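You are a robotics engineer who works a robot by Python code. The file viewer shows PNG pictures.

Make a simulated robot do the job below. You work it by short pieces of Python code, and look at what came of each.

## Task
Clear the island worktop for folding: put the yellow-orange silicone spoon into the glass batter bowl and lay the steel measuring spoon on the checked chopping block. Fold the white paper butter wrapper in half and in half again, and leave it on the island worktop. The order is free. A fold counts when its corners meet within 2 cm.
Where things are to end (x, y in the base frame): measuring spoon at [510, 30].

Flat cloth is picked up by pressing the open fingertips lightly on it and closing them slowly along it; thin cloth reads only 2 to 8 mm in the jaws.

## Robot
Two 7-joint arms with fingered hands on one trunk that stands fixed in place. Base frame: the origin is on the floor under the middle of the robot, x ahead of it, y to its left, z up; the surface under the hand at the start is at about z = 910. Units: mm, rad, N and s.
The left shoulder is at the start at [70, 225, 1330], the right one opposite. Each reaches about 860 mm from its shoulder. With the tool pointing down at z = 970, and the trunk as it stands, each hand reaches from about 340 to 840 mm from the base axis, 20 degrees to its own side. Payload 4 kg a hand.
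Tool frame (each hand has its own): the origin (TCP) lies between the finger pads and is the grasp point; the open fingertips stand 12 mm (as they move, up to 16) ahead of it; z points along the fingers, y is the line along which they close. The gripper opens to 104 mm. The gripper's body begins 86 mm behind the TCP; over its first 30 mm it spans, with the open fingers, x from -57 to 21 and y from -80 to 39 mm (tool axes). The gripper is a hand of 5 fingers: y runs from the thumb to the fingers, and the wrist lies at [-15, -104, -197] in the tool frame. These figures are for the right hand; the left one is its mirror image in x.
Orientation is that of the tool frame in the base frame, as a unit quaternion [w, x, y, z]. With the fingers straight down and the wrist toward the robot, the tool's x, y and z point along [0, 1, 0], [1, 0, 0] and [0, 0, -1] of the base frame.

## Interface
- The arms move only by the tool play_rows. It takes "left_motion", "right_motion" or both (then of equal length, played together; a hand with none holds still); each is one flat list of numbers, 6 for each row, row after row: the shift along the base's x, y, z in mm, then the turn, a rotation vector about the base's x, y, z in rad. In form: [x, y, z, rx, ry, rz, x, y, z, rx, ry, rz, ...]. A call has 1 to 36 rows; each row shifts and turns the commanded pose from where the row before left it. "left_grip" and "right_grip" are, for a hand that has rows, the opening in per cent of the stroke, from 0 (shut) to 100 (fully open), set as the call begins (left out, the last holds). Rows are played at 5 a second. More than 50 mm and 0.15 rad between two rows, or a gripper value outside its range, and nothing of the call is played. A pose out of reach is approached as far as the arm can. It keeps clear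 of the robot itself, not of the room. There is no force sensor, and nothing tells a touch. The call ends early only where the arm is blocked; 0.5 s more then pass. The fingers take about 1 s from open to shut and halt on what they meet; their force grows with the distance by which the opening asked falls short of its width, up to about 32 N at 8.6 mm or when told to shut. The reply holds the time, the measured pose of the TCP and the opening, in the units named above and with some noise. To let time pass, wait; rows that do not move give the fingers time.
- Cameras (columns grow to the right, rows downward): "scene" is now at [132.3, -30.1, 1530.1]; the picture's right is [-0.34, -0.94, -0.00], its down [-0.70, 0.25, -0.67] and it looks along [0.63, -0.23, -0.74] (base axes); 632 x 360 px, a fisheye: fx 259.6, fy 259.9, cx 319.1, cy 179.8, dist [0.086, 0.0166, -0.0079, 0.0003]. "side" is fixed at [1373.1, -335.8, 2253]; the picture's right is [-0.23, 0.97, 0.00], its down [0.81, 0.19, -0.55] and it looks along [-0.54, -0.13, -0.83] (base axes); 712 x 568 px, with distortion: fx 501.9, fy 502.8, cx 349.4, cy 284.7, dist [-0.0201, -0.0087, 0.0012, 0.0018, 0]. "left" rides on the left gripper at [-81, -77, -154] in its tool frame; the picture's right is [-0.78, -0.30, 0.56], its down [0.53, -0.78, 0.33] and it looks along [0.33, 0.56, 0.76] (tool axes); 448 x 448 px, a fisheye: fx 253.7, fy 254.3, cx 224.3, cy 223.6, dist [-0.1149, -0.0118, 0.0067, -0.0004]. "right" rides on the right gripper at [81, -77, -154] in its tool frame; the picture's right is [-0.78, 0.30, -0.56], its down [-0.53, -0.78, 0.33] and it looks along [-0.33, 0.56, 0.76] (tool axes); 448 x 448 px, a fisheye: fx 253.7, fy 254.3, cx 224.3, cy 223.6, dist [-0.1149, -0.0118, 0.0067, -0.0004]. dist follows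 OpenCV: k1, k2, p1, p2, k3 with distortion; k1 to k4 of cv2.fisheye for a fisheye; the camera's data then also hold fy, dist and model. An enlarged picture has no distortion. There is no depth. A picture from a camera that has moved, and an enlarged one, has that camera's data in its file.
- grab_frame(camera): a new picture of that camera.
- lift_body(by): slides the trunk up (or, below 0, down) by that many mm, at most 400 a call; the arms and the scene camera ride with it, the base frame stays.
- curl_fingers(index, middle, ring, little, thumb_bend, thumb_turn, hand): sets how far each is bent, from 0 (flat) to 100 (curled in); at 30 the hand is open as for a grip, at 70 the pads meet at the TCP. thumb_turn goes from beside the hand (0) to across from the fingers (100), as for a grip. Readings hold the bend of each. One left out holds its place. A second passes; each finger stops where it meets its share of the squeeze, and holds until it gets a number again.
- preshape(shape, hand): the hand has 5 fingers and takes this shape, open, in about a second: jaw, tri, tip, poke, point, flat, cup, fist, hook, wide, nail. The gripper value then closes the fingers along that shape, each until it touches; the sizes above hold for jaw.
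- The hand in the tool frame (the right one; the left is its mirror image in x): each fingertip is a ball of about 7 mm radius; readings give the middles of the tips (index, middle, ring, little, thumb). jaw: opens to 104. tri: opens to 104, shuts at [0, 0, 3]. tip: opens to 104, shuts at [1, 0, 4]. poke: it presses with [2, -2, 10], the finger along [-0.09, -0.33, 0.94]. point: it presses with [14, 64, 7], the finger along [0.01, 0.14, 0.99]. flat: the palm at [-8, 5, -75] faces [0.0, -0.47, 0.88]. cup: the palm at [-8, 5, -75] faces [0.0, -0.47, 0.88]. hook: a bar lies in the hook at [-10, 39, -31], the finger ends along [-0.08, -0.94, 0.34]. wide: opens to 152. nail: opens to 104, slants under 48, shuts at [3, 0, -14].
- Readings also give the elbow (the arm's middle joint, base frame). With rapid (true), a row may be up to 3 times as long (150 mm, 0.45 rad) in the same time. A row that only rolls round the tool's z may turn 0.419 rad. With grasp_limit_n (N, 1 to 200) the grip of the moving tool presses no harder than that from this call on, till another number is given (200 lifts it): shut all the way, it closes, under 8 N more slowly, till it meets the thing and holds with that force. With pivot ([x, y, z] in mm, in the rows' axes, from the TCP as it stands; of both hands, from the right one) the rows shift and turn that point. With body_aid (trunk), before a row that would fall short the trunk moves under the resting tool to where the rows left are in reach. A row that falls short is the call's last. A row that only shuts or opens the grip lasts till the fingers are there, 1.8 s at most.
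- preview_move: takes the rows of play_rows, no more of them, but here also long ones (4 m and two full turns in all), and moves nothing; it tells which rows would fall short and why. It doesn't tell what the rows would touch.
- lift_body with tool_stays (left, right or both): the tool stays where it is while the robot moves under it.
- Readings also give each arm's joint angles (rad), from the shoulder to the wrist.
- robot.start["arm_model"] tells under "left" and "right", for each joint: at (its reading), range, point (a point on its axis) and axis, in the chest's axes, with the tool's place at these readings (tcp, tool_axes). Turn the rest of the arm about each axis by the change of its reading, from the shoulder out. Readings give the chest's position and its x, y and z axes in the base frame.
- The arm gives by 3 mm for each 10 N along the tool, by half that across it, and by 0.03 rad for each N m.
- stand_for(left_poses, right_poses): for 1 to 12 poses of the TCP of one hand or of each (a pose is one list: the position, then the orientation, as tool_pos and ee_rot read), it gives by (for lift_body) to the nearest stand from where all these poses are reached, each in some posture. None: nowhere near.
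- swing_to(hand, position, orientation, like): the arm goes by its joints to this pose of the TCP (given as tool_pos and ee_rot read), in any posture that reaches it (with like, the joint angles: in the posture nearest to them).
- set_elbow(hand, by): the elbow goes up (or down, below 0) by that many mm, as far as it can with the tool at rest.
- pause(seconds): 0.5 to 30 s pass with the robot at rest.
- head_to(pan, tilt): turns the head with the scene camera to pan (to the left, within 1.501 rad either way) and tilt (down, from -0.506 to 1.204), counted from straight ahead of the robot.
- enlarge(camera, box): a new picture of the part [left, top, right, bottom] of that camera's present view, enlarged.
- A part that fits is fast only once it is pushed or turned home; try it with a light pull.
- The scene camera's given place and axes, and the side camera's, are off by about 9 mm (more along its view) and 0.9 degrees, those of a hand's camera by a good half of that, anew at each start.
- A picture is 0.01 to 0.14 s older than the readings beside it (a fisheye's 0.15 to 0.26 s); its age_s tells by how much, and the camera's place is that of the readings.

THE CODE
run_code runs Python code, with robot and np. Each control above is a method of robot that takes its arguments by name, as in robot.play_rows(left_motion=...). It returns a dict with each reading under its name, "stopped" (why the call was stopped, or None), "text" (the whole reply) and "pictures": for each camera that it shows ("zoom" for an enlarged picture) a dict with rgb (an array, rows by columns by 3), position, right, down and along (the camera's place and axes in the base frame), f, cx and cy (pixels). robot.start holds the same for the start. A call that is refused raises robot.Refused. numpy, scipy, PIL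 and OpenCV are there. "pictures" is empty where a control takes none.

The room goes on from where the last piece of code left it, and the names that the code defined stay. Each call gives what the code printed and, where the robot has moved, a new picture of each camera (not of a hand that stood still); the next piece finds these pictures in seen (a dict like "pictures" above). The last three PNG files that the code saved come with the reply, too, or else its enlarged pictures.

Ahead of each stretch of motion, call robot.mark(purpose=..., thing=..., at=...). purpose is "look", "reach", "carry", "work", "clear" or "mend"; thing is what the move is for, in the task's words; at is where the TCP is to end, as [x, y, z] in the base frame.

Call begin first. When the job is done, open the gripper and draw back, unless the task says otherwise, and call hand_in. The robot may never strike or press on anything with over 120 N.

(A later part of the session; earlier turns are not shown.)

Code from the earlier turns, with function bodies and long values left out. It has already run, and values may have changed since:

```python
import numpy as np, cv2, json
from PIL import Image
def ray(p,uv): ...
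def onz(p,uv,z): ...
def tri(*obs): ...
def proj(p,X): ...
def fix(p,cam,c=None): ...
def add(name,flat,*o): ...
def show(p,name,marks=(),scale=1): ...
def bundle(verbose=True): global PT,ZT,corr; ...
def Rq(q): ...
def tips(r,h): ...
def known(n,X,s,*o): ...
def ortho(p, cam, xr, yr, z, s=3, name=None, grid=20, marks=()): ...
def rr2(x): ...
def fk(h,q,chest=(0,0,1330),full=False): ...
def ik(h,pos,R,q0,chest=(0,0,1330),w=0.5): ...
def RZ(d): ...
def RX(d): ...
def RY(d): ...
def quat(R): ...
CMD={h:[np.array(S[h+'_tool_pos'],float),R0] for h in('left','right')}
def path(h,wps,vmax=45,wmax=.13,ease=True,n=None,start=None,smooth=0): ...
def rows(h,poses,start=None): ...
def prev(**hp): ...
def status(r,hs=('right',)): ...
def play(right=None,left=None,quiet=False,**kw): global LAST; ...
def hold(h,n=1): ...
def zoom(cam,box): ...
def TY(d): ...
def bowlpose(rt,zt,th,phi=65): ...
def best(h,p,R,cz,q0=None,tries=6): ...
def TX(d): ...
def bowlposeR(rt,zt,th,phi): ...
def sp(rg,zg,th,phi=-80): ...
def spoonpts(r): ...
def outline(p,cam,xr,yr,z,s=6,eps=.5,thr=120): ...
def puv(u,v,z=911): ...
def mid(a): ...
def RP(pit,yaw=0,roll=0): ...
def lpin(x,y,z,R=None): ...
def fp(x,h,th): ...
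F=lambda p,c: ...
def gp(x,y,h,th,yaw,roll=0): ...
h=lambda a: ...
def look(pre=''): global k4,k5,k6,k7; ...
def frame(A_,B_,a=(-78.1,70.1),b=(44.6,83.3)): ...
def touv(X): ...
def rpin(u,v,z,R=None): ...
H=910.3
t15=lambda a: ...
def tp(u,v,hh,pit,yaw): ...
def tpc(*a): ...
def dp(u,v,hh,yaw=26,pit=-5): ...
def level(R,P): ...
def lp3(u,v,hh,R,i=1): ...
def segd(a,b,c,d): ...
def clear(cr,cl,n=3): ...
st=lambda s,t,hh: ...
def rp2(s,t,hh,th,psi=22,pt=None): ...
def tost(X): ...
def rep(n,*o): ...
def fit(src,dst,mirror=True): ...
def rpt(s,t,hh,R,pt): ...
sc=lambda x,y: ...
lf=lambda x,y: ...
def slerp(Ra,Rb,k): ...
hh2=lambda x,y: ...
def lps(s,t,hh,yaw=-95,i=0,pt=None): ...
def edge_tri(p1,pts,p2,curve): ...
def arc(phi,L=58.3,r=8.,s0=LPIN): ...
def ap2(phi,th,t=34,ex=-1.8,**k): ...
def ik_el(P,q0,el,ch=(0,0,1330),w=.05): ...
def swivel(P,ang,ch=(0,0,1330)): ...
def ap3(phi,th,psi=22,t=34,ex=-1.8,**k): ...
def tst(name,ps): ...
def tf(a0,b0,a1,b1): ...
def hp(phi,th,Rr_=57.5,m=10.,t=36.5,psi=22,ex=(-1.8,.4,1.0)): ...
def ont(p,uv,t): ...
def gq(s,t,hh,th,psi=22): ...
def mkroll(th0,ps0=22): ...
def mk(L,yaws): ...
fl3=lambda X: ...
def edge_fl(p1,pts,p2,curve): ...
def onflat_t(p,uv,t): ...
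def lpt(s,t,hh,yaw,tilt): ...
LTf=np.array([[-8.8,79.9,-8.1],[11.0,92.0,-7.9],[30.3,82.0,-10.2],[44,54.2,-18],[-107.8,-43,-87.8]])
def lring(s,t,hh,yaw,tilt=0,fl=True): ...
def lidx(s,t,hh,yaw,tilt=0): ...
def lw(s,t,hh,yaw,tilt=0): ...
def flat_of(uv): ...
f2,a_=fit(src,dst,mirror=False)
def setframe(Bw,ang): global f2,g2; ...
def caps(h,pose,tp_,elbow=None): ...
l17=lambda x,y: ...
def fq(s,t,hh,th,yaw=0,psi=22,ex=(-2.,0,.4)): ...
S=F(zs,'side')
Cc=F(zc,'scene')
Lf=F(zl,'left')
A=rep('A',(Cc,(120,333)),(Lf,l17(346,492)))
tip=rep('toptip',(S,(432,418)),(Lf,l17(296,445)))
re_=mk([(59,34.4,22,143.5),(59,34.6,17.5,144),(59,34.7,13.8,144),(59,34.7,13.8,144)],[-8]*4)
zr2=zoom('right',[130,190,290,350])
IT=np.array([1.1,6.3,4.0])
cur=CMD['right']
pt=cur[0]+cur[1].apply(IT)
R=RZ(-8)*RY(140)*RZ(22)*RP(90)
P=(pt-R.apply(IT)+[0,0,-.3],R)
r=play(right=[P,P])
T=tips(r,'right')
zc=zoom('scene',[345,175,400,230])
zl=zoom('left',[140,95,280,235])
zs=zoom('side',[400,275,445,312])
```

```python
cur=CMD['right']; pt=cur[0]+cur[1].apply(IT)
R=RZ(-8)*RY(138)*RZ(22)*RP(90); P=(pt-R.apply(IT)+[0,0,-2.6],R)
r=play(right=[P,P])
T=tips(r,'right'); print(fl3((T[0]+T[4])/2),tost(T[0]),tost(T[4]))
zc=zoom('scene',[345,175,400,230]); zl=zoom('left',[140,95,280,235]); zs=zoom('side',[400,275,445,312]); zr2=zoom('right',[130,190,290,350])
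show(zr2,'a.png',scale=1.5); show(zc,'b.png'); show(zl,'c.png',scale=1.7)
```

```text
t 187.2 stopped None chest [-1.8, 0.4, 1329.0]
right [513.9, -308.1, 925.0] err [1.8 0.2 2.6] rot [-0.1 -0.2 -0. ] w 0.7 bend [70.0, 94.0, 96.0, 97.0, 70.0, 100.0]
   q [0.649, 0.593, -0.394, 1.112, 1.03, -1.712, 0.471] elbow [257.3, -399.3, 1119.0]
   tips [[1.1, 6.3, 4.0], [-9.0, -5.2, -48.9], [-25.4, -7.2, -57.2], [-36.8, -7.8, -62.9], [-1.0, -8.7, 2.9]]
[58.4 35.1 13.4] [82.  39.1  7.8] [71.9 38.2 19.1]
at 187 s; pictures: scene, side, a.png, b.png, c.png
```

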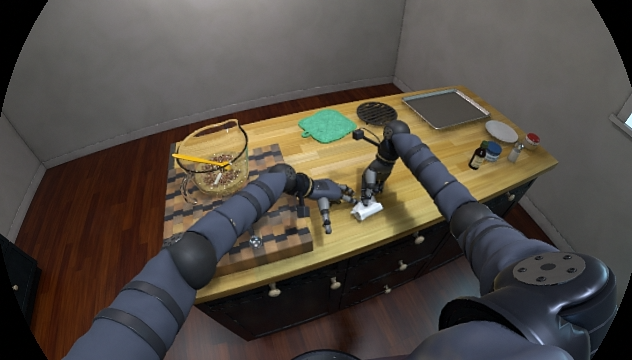

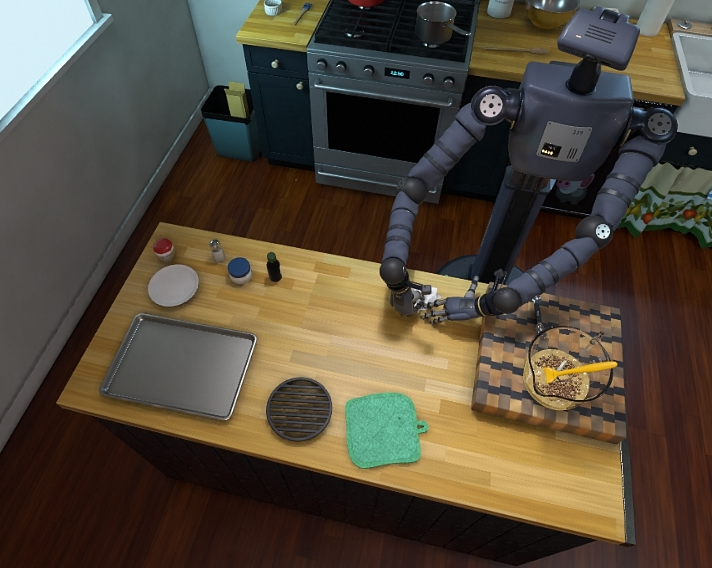

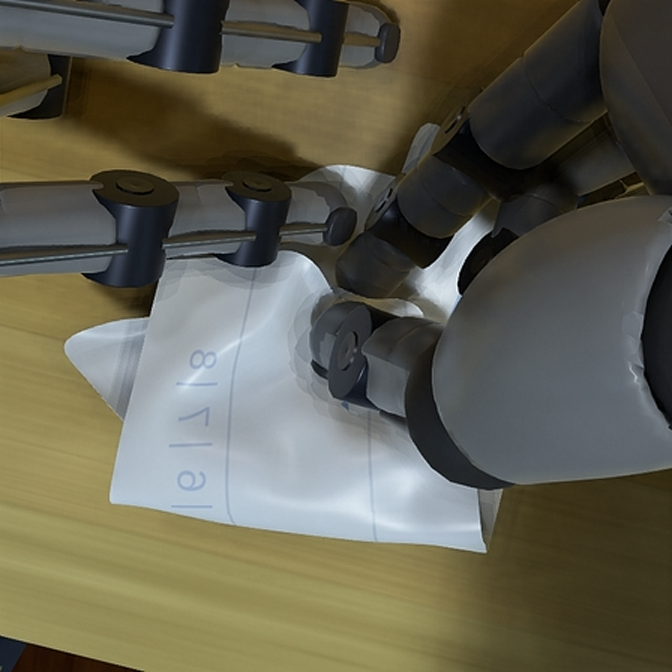

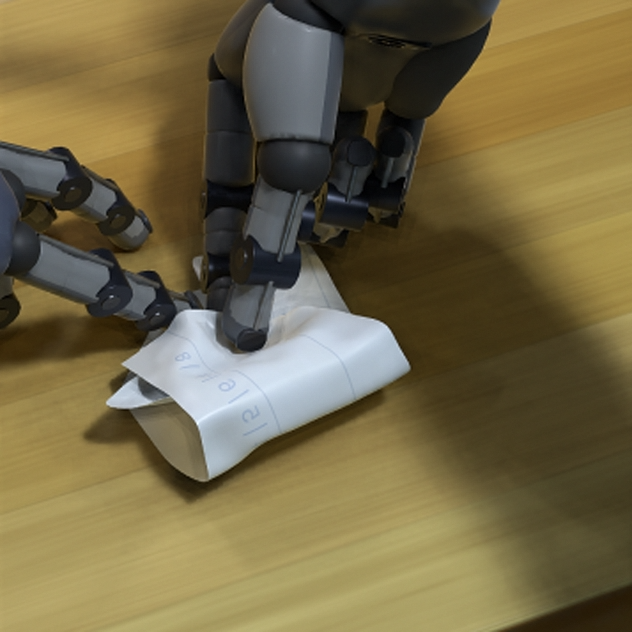

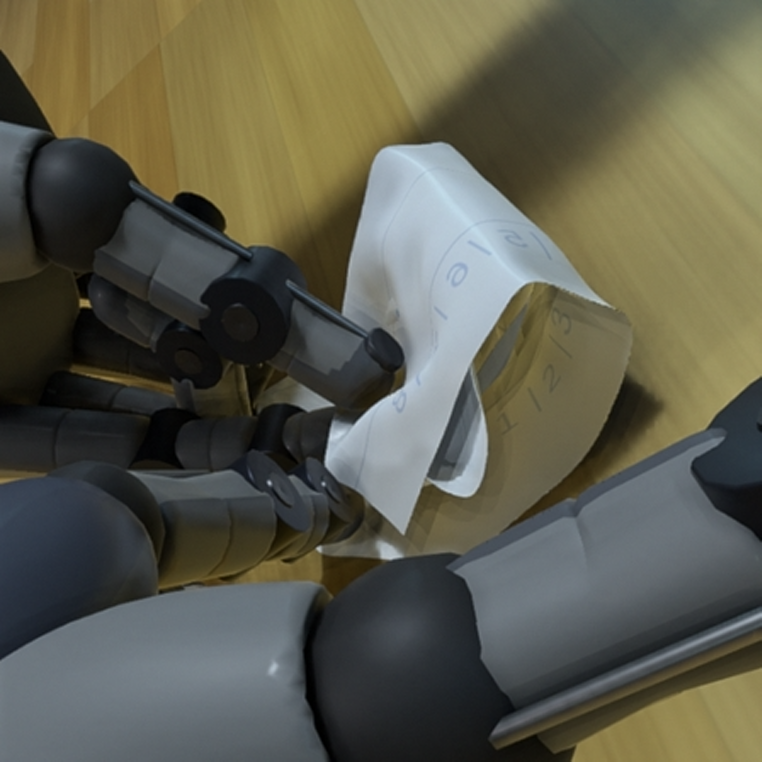

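```python
zs=zoom('scene',[345,175,400,230]); zd=zoom('side',[400,275,445,312]); zl=zoom('left',[140,95,280,235]); zr=zoom('right',[130,190,290,350])
```

```text
at 187 s; pictures: 617_zoom.png, 618_zoom.png, 619_zoom.png
```

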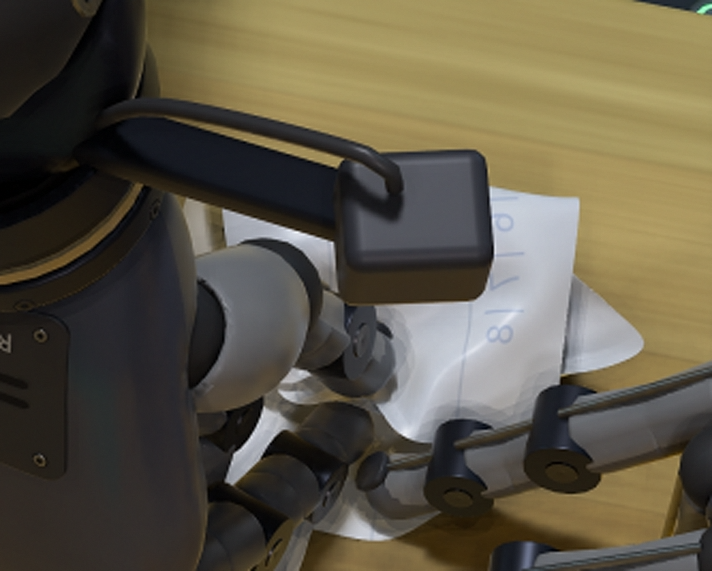

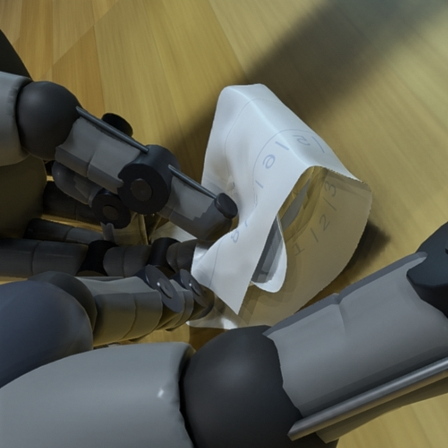

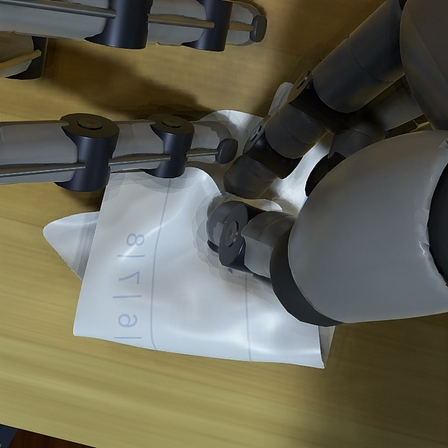

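```python
show(zs,'a.png')
z2=zoom('side',[380,255,470,327]); show(z2,'b.png')
z3=zoom('scene',[300,130,440,250]); show(z3,'c.png')
print(LTf, f2((0,0)), f2((57.3,79.8)))
```

```text
[[  -8.8   79.9   -8.1]
 [  11.    92.    -7.9]
 [  30.3   82.   -10.2]
 [  44.    54.2  -18. ]
 [-107.8  -43.   -87.8]] [21.8 -1.1] [72.2 83.2]
at 187 s; pictures: a.png, b.png, c.png
```

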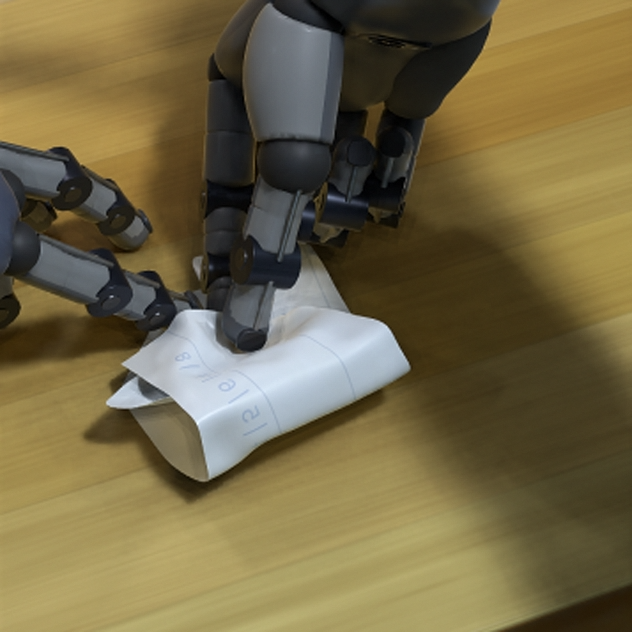

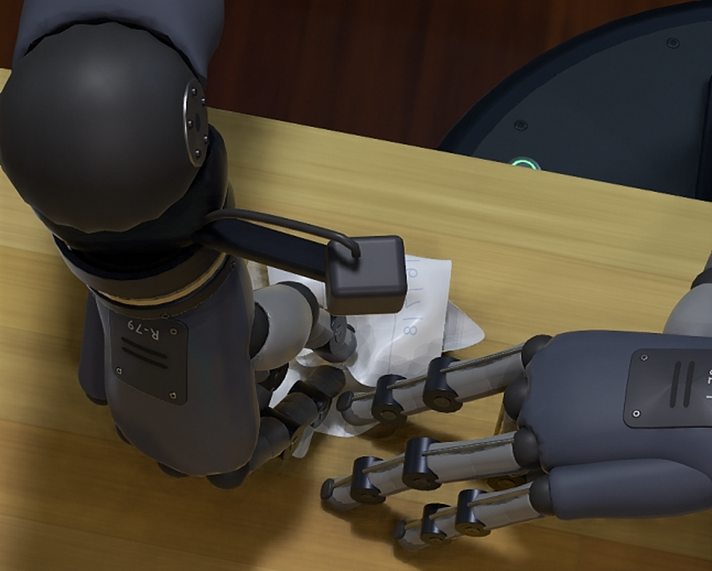

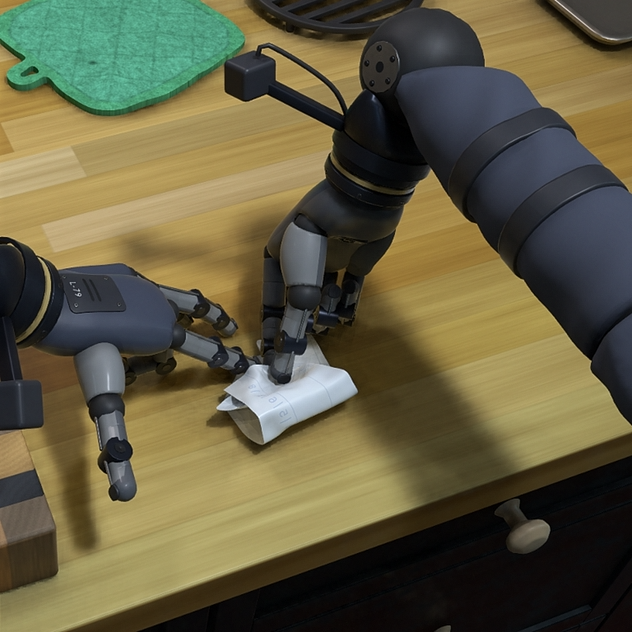

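```python
S=F(zs,'scene'); L_=F(zl,'left'); R_=F(zr,'right'); D_=F(zd,'side')
def rf(n,*o):
    X,e=tri(*o); print(n,'flat',np.round(fl3(X),1),'world',np.round(tost(X),1),np.round(e,1)); return X
rf('A',(S,(122,365)),(L_,(238,313)))
rf('k1',(S,(200,424)),(L_,(308,166)),(R_,(73,335)),(D_,(579,198)))
rf('rearbot',(S,(207,481)),(L_,(372,192)))
rf('rearbot2',(S,(207,481)),(L_,(363,180)))
rf('tip',(S,(106,405)),(R_,(42,232)),(D_,(643,345)))
rf('closed k',(S,(410,368)),(R_,(323,367)))
rf('closed k2',(S,(388,322)),(L_,(225,87)))
rf('closed k3',(S,(410,368)),(L_,(262,84)))
z4=zoom('left',[195,135,265,205])
z5=zoom('scene',[350,197,372,219])
```

```text
A flat [60.1 76.1 12. ] world [75.3 79.7 12. ] [1.1 1.1]
k1 flat [18.3 76.4 34.5] world [33.6 76.5 34.5] [1.9 1.7 0.6 0.6]
rearbot flat [ 9.6 74.6 13.8] world [25.1 74.  13.8] [1.1 1.1]
rearbot2 flat [ 8.8 75.5 18.3] world [24.2 74.9 18.3] [2.6 2.6]
tip flat [42.4 93.  21.2] world [56.2 95.1 21.2] [0.4 0.4 0.2]
closed k flat [13.1  0.5 23.2] world [34.8  0.5 23.2] [0.4 0.4]
closed k2 flat [25.8  1.8 33.2] world [47.3  2.8 33.2] [0.2 0.2]
closed k3 flat [14.5 -0.7 23.4] world [36.3 -0.6 23.4] [1.4 1.4]
at 187 s; pictures: 622_zoom.png, 623_zoom.png
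```

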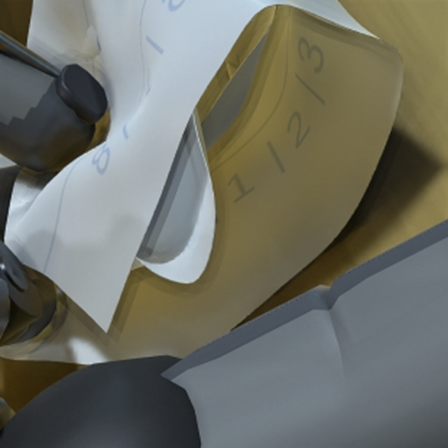

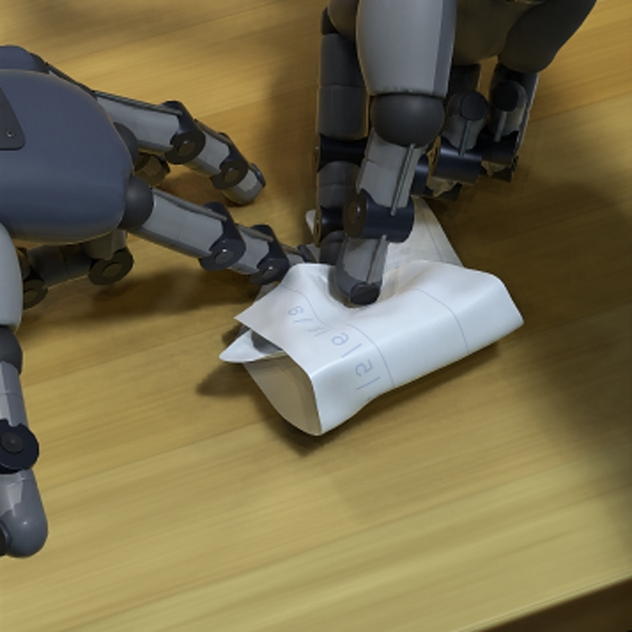

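```python
import os,glob
fs=sorted(glob.glob('pics/*.png')); print(len(fs)); print([os.path.basename(f)[:-4] for f in fs])
```

```text
right', '081_scene', '081_side', '083_zoom', '084_zoom', '085_zoom', '086_zoom', '087_left', '087_right', '087_scene', '087_side', '089_zoom', '090_zoom', '091_left', '091_right', '091_scene', '091_side', '093_zoom', '094_zoom', '095_left', '095_right', '095_scene', '095_side', '098_zoom', '099_zoom', '100_left', '100_right', '100_scene', '100_side', '102_zoom', '103_zoom', '104_left', '104_right', '104_scene', '104_side', '106_zoom', '107_zoom', '108_zoom', '109_left', '109_right', '109_scene', '109_side', '111_left', '111_right', '111_scene', '111_side', '113_left', '114_right', '115_left', '115_right', '115_scene', '115_side', '116_zoom', '117_zoom', '119_zoom', '120_zoom', '121_zoom', '122_left', '122_right', '122_scene', '122_side', '124_zoom', '125_zoom', '126_left', '126_right', '126_scene', '126_side', '128_zoom', '129_zoom', '130_left', '130_right', '130_scene', '130_side', '131_zoom', '135_zoom', '136_zoom', '137_left', '137_right', '137_scene', '137_side', '140_zoom', '141_zoom', '142_left', '142_right', '142_scene', '142_side', '144_zoom', '145_zoom', '146_zoom', '147_zoom', '148_left', '148_right', '148_scene', '148_side', '150_zoom', '151_zoom', '152_left', '152_right', '152_scene', '152_side', '154_left', '154_right', '154_scene', '154_side', '157_zoom', '158_zoom', '159_zoom', '160_zoom', '161_left', '161_right', '161_scene', '161_side', '163_zoom', '164_zoom', '165_zoom', '166_left', '166_right', '166_scene', '166_side', '168_zoom', '169_zoom', '170_zoom', '171_left', '171_right', '171_scene', '171_side', '174_zoom', '175_zoom', '176_zoom', '177_left', '177_right', '177_scene', '177_side', '178_zoom', '179_zoom', '180_zoom',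 '182_zoom', '183_zoom', '184_zoom', '185_left', '185_right', '185_scene', '185_side', '186_zoom', '187_zoom', '188_zoom', '190_zoom', '191_zoom', '192_zoom', '193_left', '193_right', '193_scene', '193_side', '195_zoom', '196_zoom', '197_zoom', '198_zoom', '199_left', '199_right', '199_scene', '199_side', '200_zoom', '201_zoom', '202_zoom', '204_zoom', '205_zoom', '206_left', '206_right', '206_scene', '206_side', '208_zoom', '209_zoom', '210_zoom', '211_zoom', '212_left', '212_right', '212_scene', '212_side', '214_zoom', '215_zoom', '216_zoom', '217_zoom', '218_left', '218_right', '218_scene', '218_side', '220_zoom', '221_zoom', '222_left', '222_right', '222_scene', '222_side', '224_zoom', '225_left', '225_right', '225_scene', '225_side', '227_zoom', '228_zoom', '229_zoom', '230_zoom', '231_left', '231_right', '231_scene', '231_side', '234_zoom', '235_zoom', '236_zoom', '237_zoom', '238_left', '238_right', '238_scene', '238_side', '241_zoom', '242_zoom', '243_zoom', '244_zoom', '245_left', '245_right', '245_scene', '245_side', '246_zoom', '247_zoom', '248_zoom', '249_zoom', '253_zoom', '254_zoom', '255_left', '255_right', '255_scene', '255_side', '256_zoom', '257_zoom', '258_zoom', '261_zoom', '262_zoom', '263_zoom', '264_left', '264_right', '264_scene', '264_side', '268_zoom', '269_zoom', '270_zoom', '271_left', '271_right', '271_scene', '271_side', '273_zoom', '274_zoom', '275_zoom', '276_left', '276_right', '276_scene', '276_side', '280_zoom', '281_zoom', '282_left', '282_right', '282_scene', '282_side', '284_zoom', '285_zoom', '286_left', '286_right', '286_scene', '286_side', '288_zoom', '289_left', '289_right', '289_scene', '289_side', '292_zoom', '293_zoom', '294_zoom', '295_left', '295_right', '295_scene', '295_side', '297_zoom', '298_zoom', '299_zoom', '300_left',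 '300_right', '300_scene', '300_side', '302_zoom', '303_zoom', '304_zoom', '305_left', '305_right', '305_scene', '305_side', '308_zoom', '309_zoom', '310_zoom', '311_left', '311_right', '311_scene', '311_side', '314_zoom', '315_zoom', '316_zoom', '317_left', '317_right', '317_scene', '317_side', '319_zoom', '321_zoom', '322_zoom', '323_zoom', '324_zoom', '325_left', '325_right', '325_scene', '325_side', '327_zoom', '328_zoom', '329_left', '329_right', '329_scene', '329_side', '330_zoom', '331_zoom', '332_zoom', '334_zoom', '335_zoom', '336_zoom', '337_left', '337_right', '337_scene', '337_side', '339_zoom', '340_zoom', '341_zoom', '342_left', '342_right', '342_scene', '342_side', '343_zoom', '344_zoom', '345_zoom', '347_zoom', '348_zoom', '349_zoom', '350_left', '350_right', '350_scene', '350_side', '351_zoom', '352_zoom', '353_zoom', '355_left', '355_right', '355_scene', '355_side', '357_zoom', '358_zoom', '359_zoom', '360_left', '360_right', '360_scene', '360_side', '362_zoom', '363_zoom', '364_zoom', '365_left', '365_right', '365_scene', '365_side', '367_zoom', '368_zoom', '369_zoom', '370_left', '370_right', '370_scene', '370_side', '371_zoom', '372_zoom', '374_zoom', '375_zoom', '376_zoom', '377_left', '377_right', '377_scene', '377_side', '378_zoom', '379_zoom', '380_zoom', '381_zoom', '383_left', '383_right', '383_scene', '383_side', '385_zoom', '386_zoom', '387_zoom', '388_left', '388_right', '388_scene', '388_side', '389_zoom', '390_zoom', '391_zoom', '393_left', '393_right', '393_scene', '393_side', '395_zoom', '396_zoom', '397_zoom', '398_left', '398_right', '398_scene', '398_side', '399_zoom', '401_zoom', '402_zoom', '403_zoom', '404_left', '404_right', '404_scene', '404_side', '405_zoom', '406_zoom', '407_zoom', '409_left', '409_right', '409_scene', '409_side',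 '412_zoom', '413_zoom', '414_zoom', '415_left', '415_right', '415_scene', '415_side', '416_zoom', '417_zoom', '418_zoom', '420_left', '420_right', '420_scene', '420_side', '423_zoom', '424_zoom', '425_zoom', '426_left', '426_right', '426_scene', '426_side', '428_left', '428_right', '428_scene', '428_side', '430_zoom', '431_zoom', '432_zoom', '433_left', '433_right', '433_scene', '433_side', '435_zoom', '436_zoom', '437_zoom', '438_left', '438_right', '438_scene', '438_side', '440_zoom', '441_zoom', '442_zoom', '443_left', '443_right', '443_scene', '443_side', '444_zoom', '447_left', '447_right', '447_scene', '447_side', '459_left', '459_right', '459_scene', '459_side', '462_zoom', '463_zoom', '464_zoom', '465_left', '465_right', '465_scene', '465_side', '466_zoom', '467_zoom', '470_zoom', '471_zoom', '472_zoom', '473_left', '473_right', '473_scene', '473_side', '476_zoom', '477_zoom', '478_zoom', '479_zoom', '480_left', '480_right', '480_scene', '480_side', '481_zoom', '486_zoom', '487_zoom', '488_zoom', '489_zoom', '490_left', '490_right', '490_scene', '490_side', '502_left', '502_right', '502_scene', '502_side', '513_left', '513_right', '513_scene', '513_side', '516_zoom', '517_zoom', '518_zoom', '519_zoom', '520_left', '520_right', '520_scene', '520_side', '523_zoom', '524_zoom', '525_zoom', '526_left', '526_right', '526_scene', '526_side', '529_left', '529_right', '529_scene', '529_side', '530_zoom', '531_zoom', '532_zoom', '536_zoom', '537_zoom', '538_zoom', '539_zoom', '540_left', '540_right', '540_scene', '540_side', '541_zoom', '544_zoom', '545_zoom', '546_zoom', '547_zoom', '548_left', '548_right', '548_scene', '548_side', '552_zoom', '553_zoom', '554_zoom', '555_zoom', '556_left', '556_right', '556_scene', '556_side', '557_zoom', '559_left', '559_right', '559_scene',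 '559_side', '561_zoom', '562_zoom', '563_zoom', '564_zoom', '565_left', '565_right', '565_scene', '565_side', '566_zoom', '570_zoom', '571_zoom', '572_zoom', '573_zoom', '574_left', '574_right', '574_scene', '574_side', '575_zoom', '578_zoom', '579_zoom', '580_zoom', '581_zoom', '582_left', '582_right', '582_scene', '582_side', '585_zoom', '586_zoom', '587_zoom', '588_zoom', '589_left', '589_right', '589_scene', '589_side', '590_zoom', '594_zoom', '595_zoom', '596_zoom', '597_zoom', '598_left', '598_right', '598_scene', '598_side', '600_zoom', '601_zoom', '602_zoom', '603_zoom', '604_left', '604_right', '604_scene', '604_side', '606_zoom', '607_zoom', '608_zoom', '609_left', '609_right', '609_scene', '609_side', '611_zoom', '612_zoom', '613_zoom', '614_zoom', '615_left', '615_right', '615_scene', '615_side', '616_zoom', '617_zoom', '618_zoom', '619_zoom', '620_zoom', '621_zoom', '622_zoom', '623_zoom']
at 187 s; pictures: none, as the robot has not moved
```

```python
from PIL import ImageDraw
def sheet(names,out,w=330,cols=5):
    ims=[]
    for n in names:
        im=Image.open('pics/%s.png'%n).convert('RGB'); im.thumbnail((w,w)); c=Image.new('RGB',(w,w)); c.paste(im,(0,0)); ImageDraw.Draw(c).text((4,4),n,fill=(255,0,0)); ims.append(c)
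    r=(len(ims)+cols-1)//cols; o=Image.new('RGB',(w*cols,w*r))
    for i,c in enumerate(ims): o.paste(c,((i%cols)*w,(i//cols)*w))
    o.save(out)
zz=[os.path.basename(f)[:-4] for f in fs if 'zoom' in f]
print(zz[:30])
sheet([z for z in zz if int(z[:3])<30][:20],'a.png')
sheet([z for z in zz if 405<=int(z[:3])<=490][:25],'b.png')
sheet([z for z in zz if 516<=int(z[:3])<=575][:30],'c.png')
```

```text
['002_zoom', '003_zoom', '004_zoom', '005_zoom', '006_zoom', '007_zoom', '008_zoom', '009_zoom', '010_zoom', '011_zoom', '012_zoom', '013_zoom', '014_zoom', '015_zoom', '016_zoom', '017_zoom', '018_zoom', '019_zoom', '024_zoom', '026_zoom', '027_zoom', '030_zoom', '033_zoom', '034_zoom', '038_zoom', '044_zoom', '045_zoom', '049_zoom', '050_zoom', '053_zoom']
at 187 s; pictures: a.png, b.png, c.png
```

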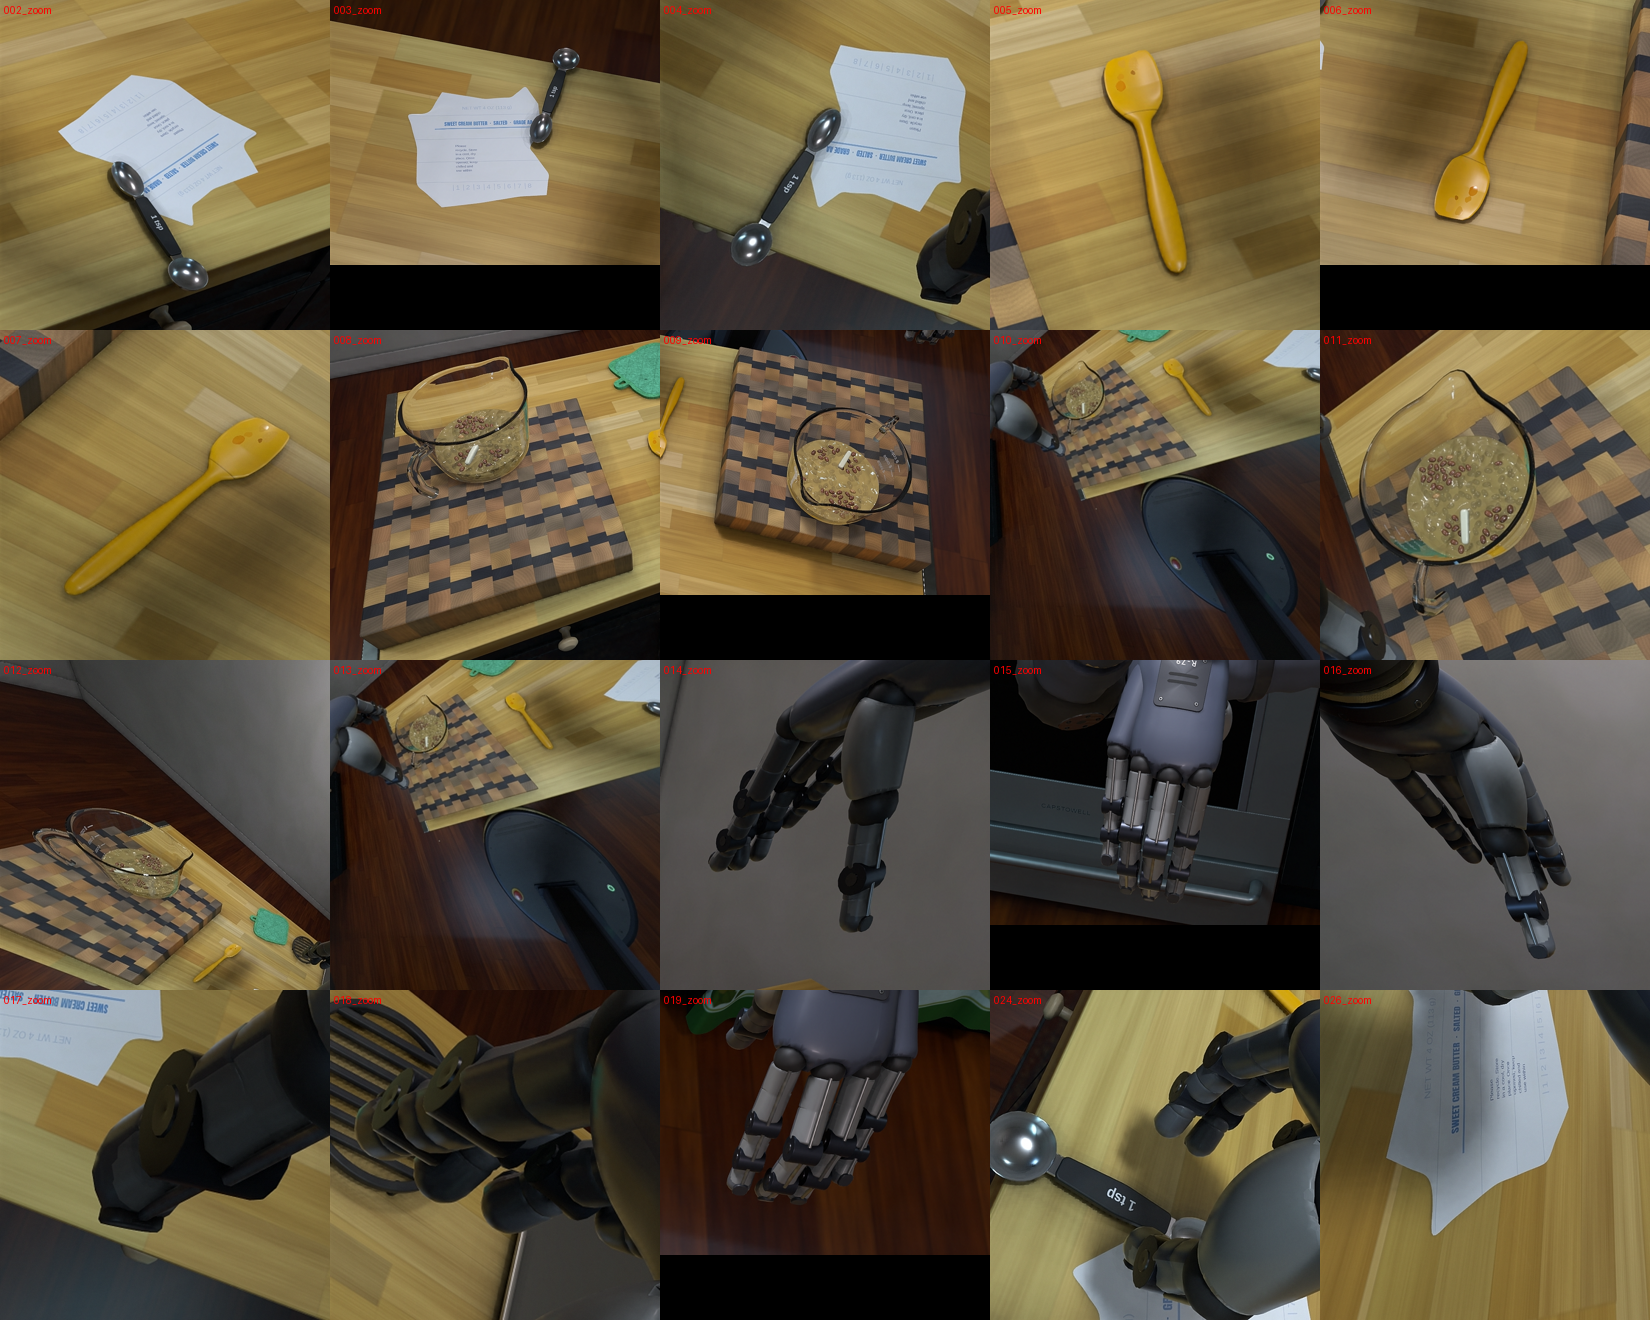

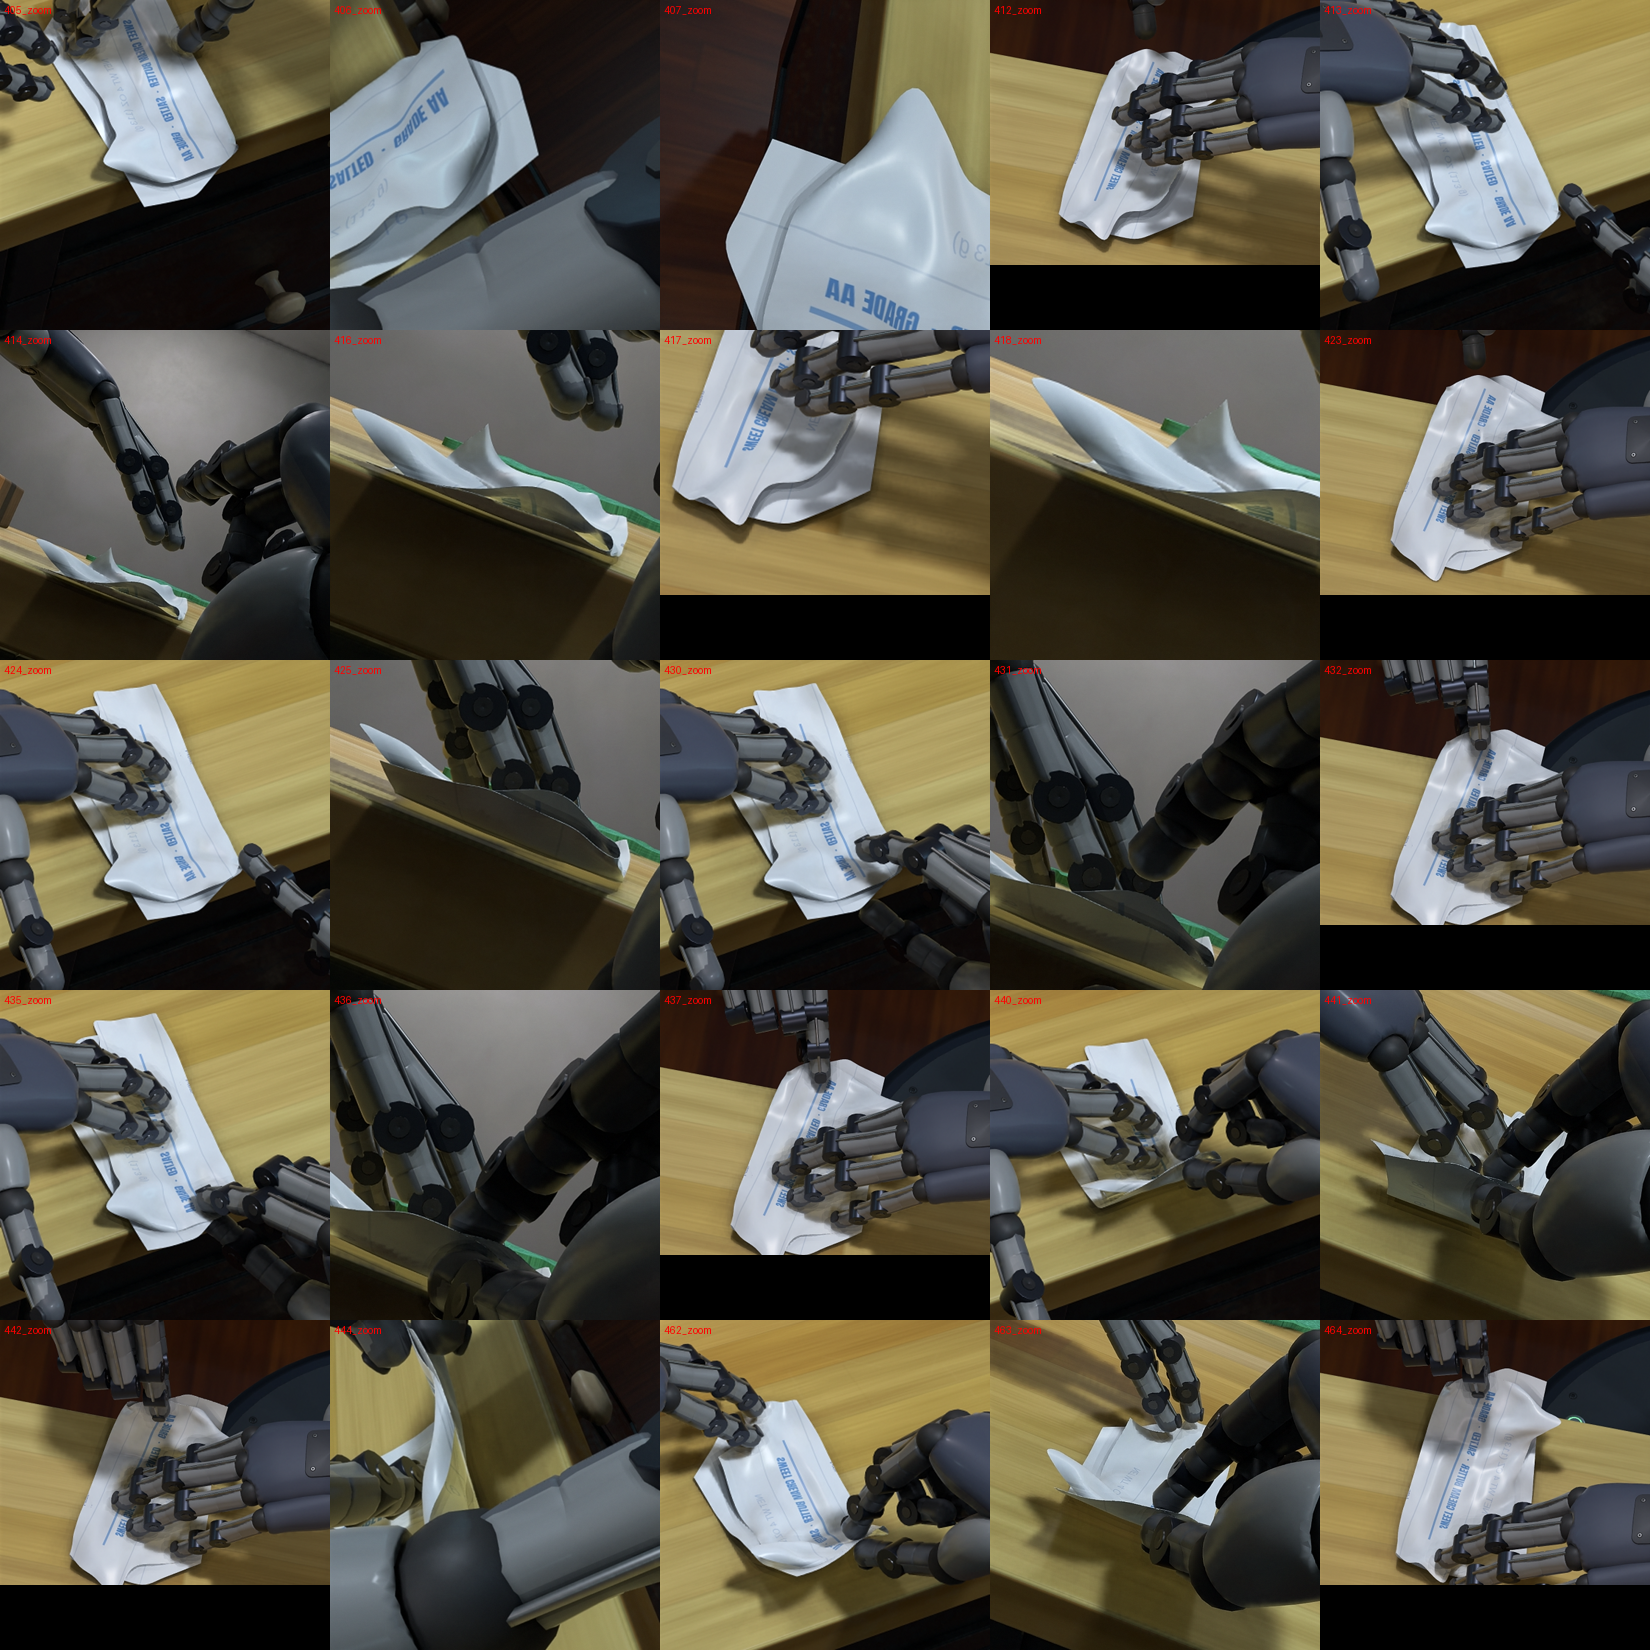

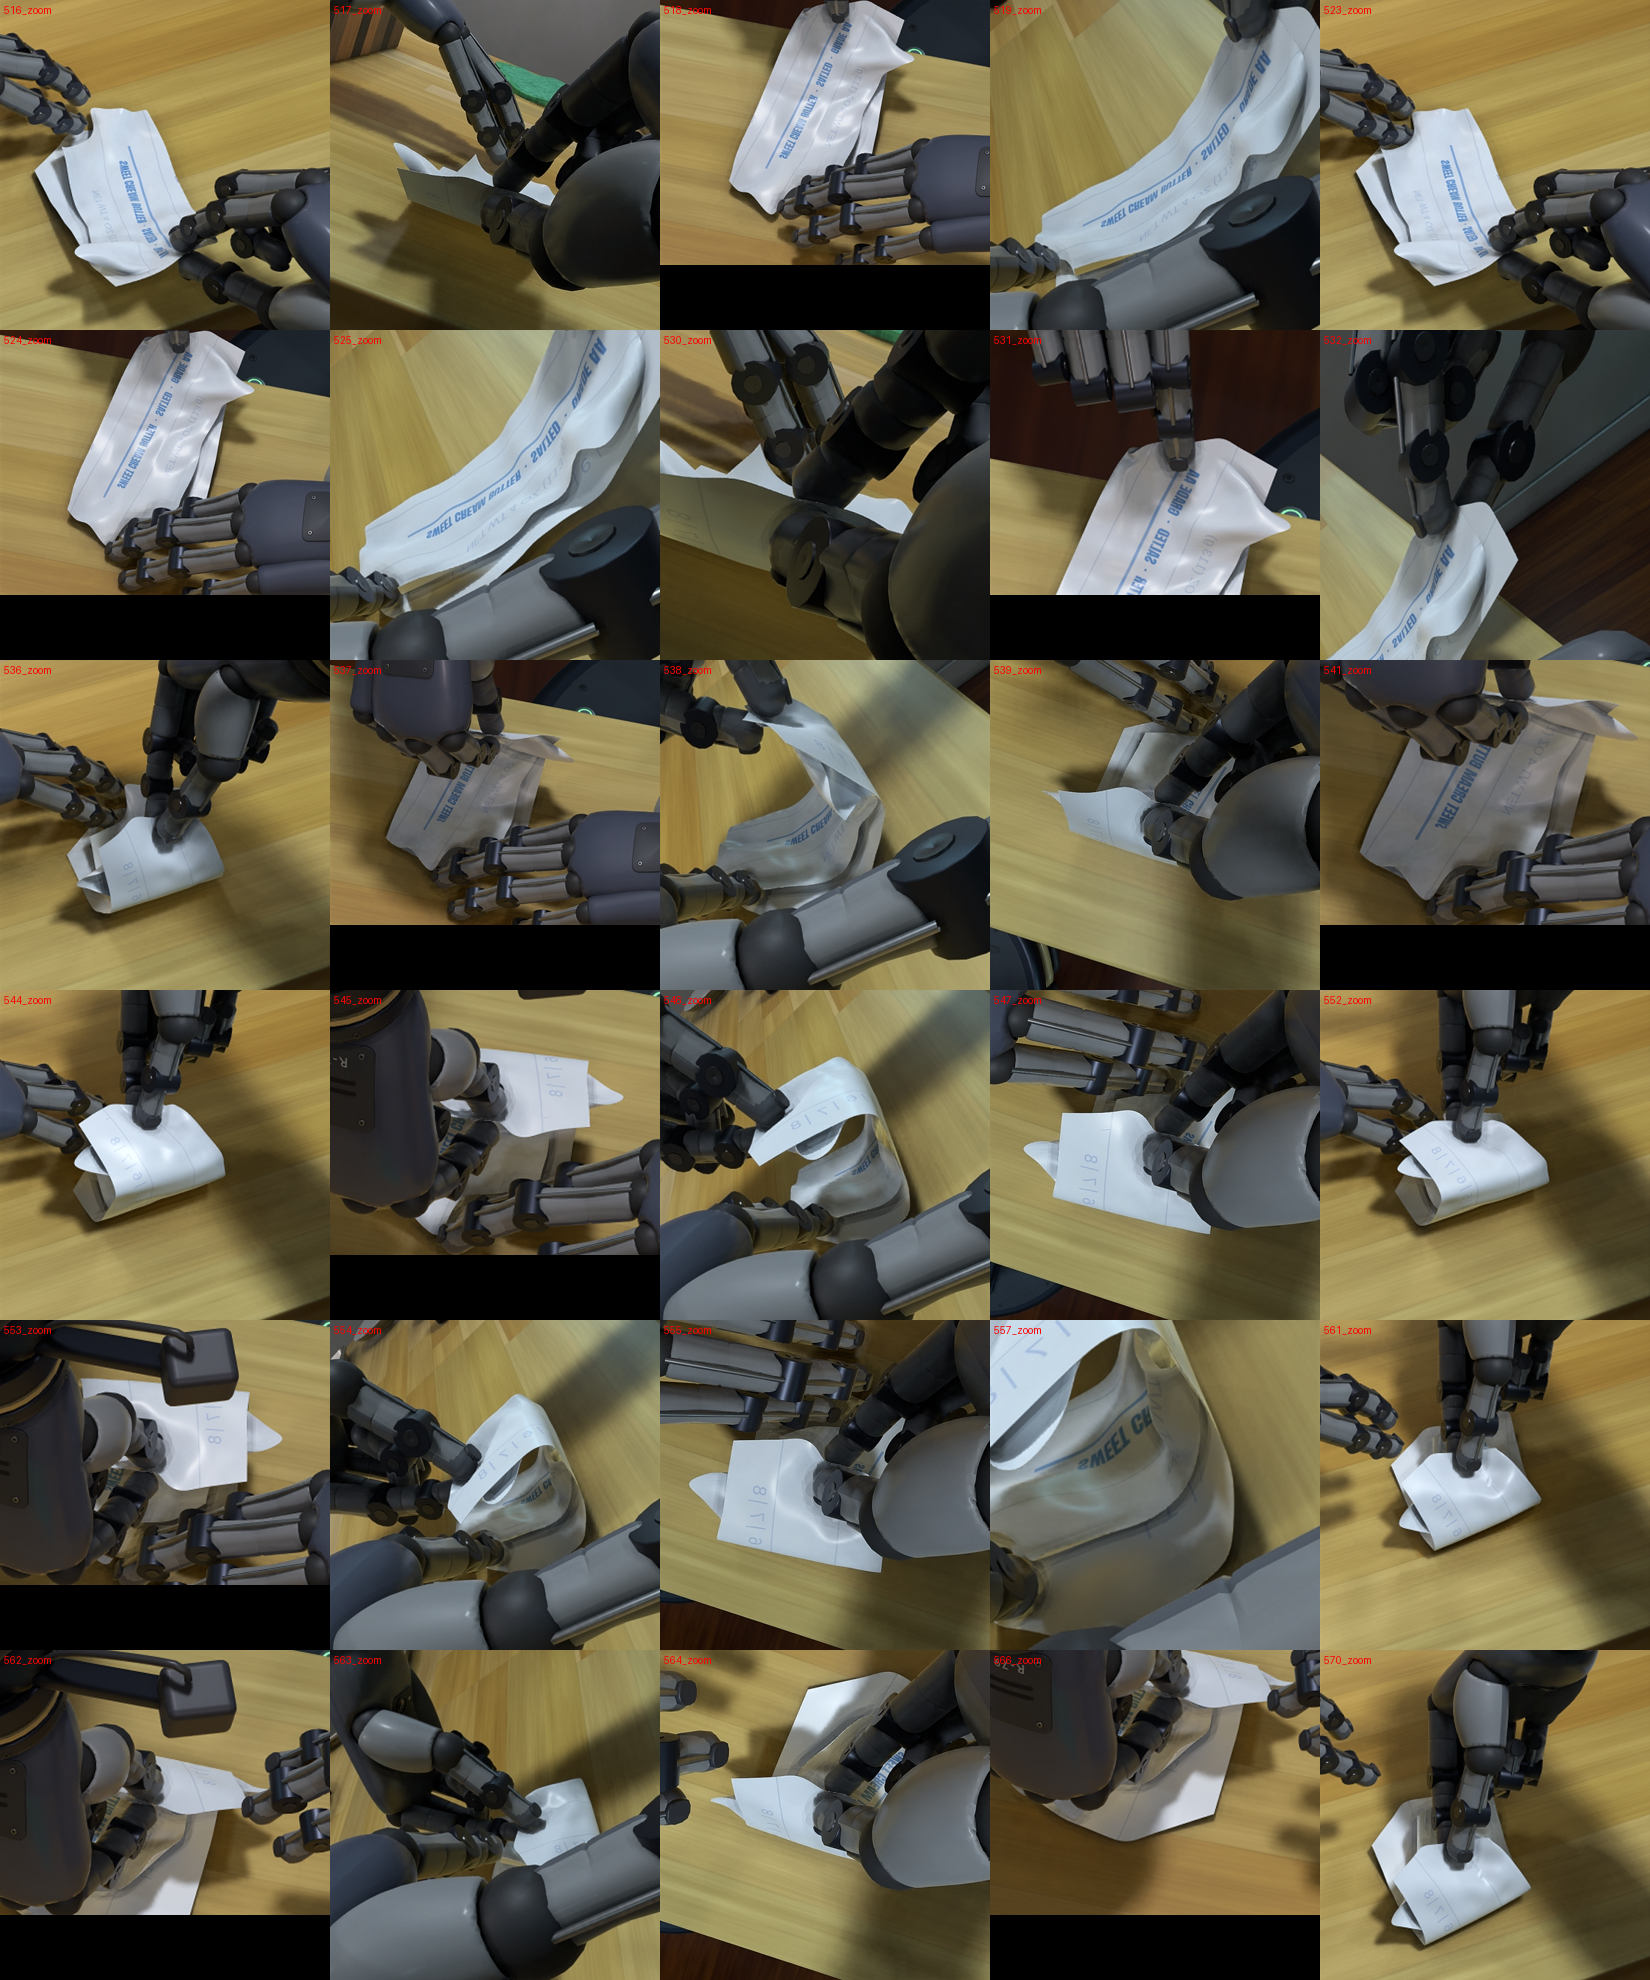

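View /workdir/runs/start0/pics/004_zoom.png

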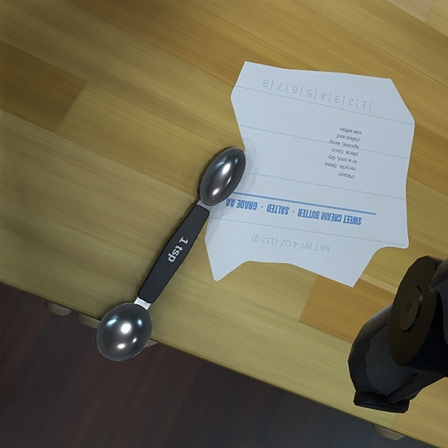

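```python
sheet([z for z in zz if 30<=int(z[:3])<150][:36],'a.png',w=280,cols=6)
sheet([z for z in zz if 150<=int(z[:3])<260][:48],'b.png',w=240,cols=8)
sheet([z for z in zz if 575<=int(z[:3])<=616][:30],'c.png')
```

```text
at 187 s; pictures: a.png, b.png, c.png
```

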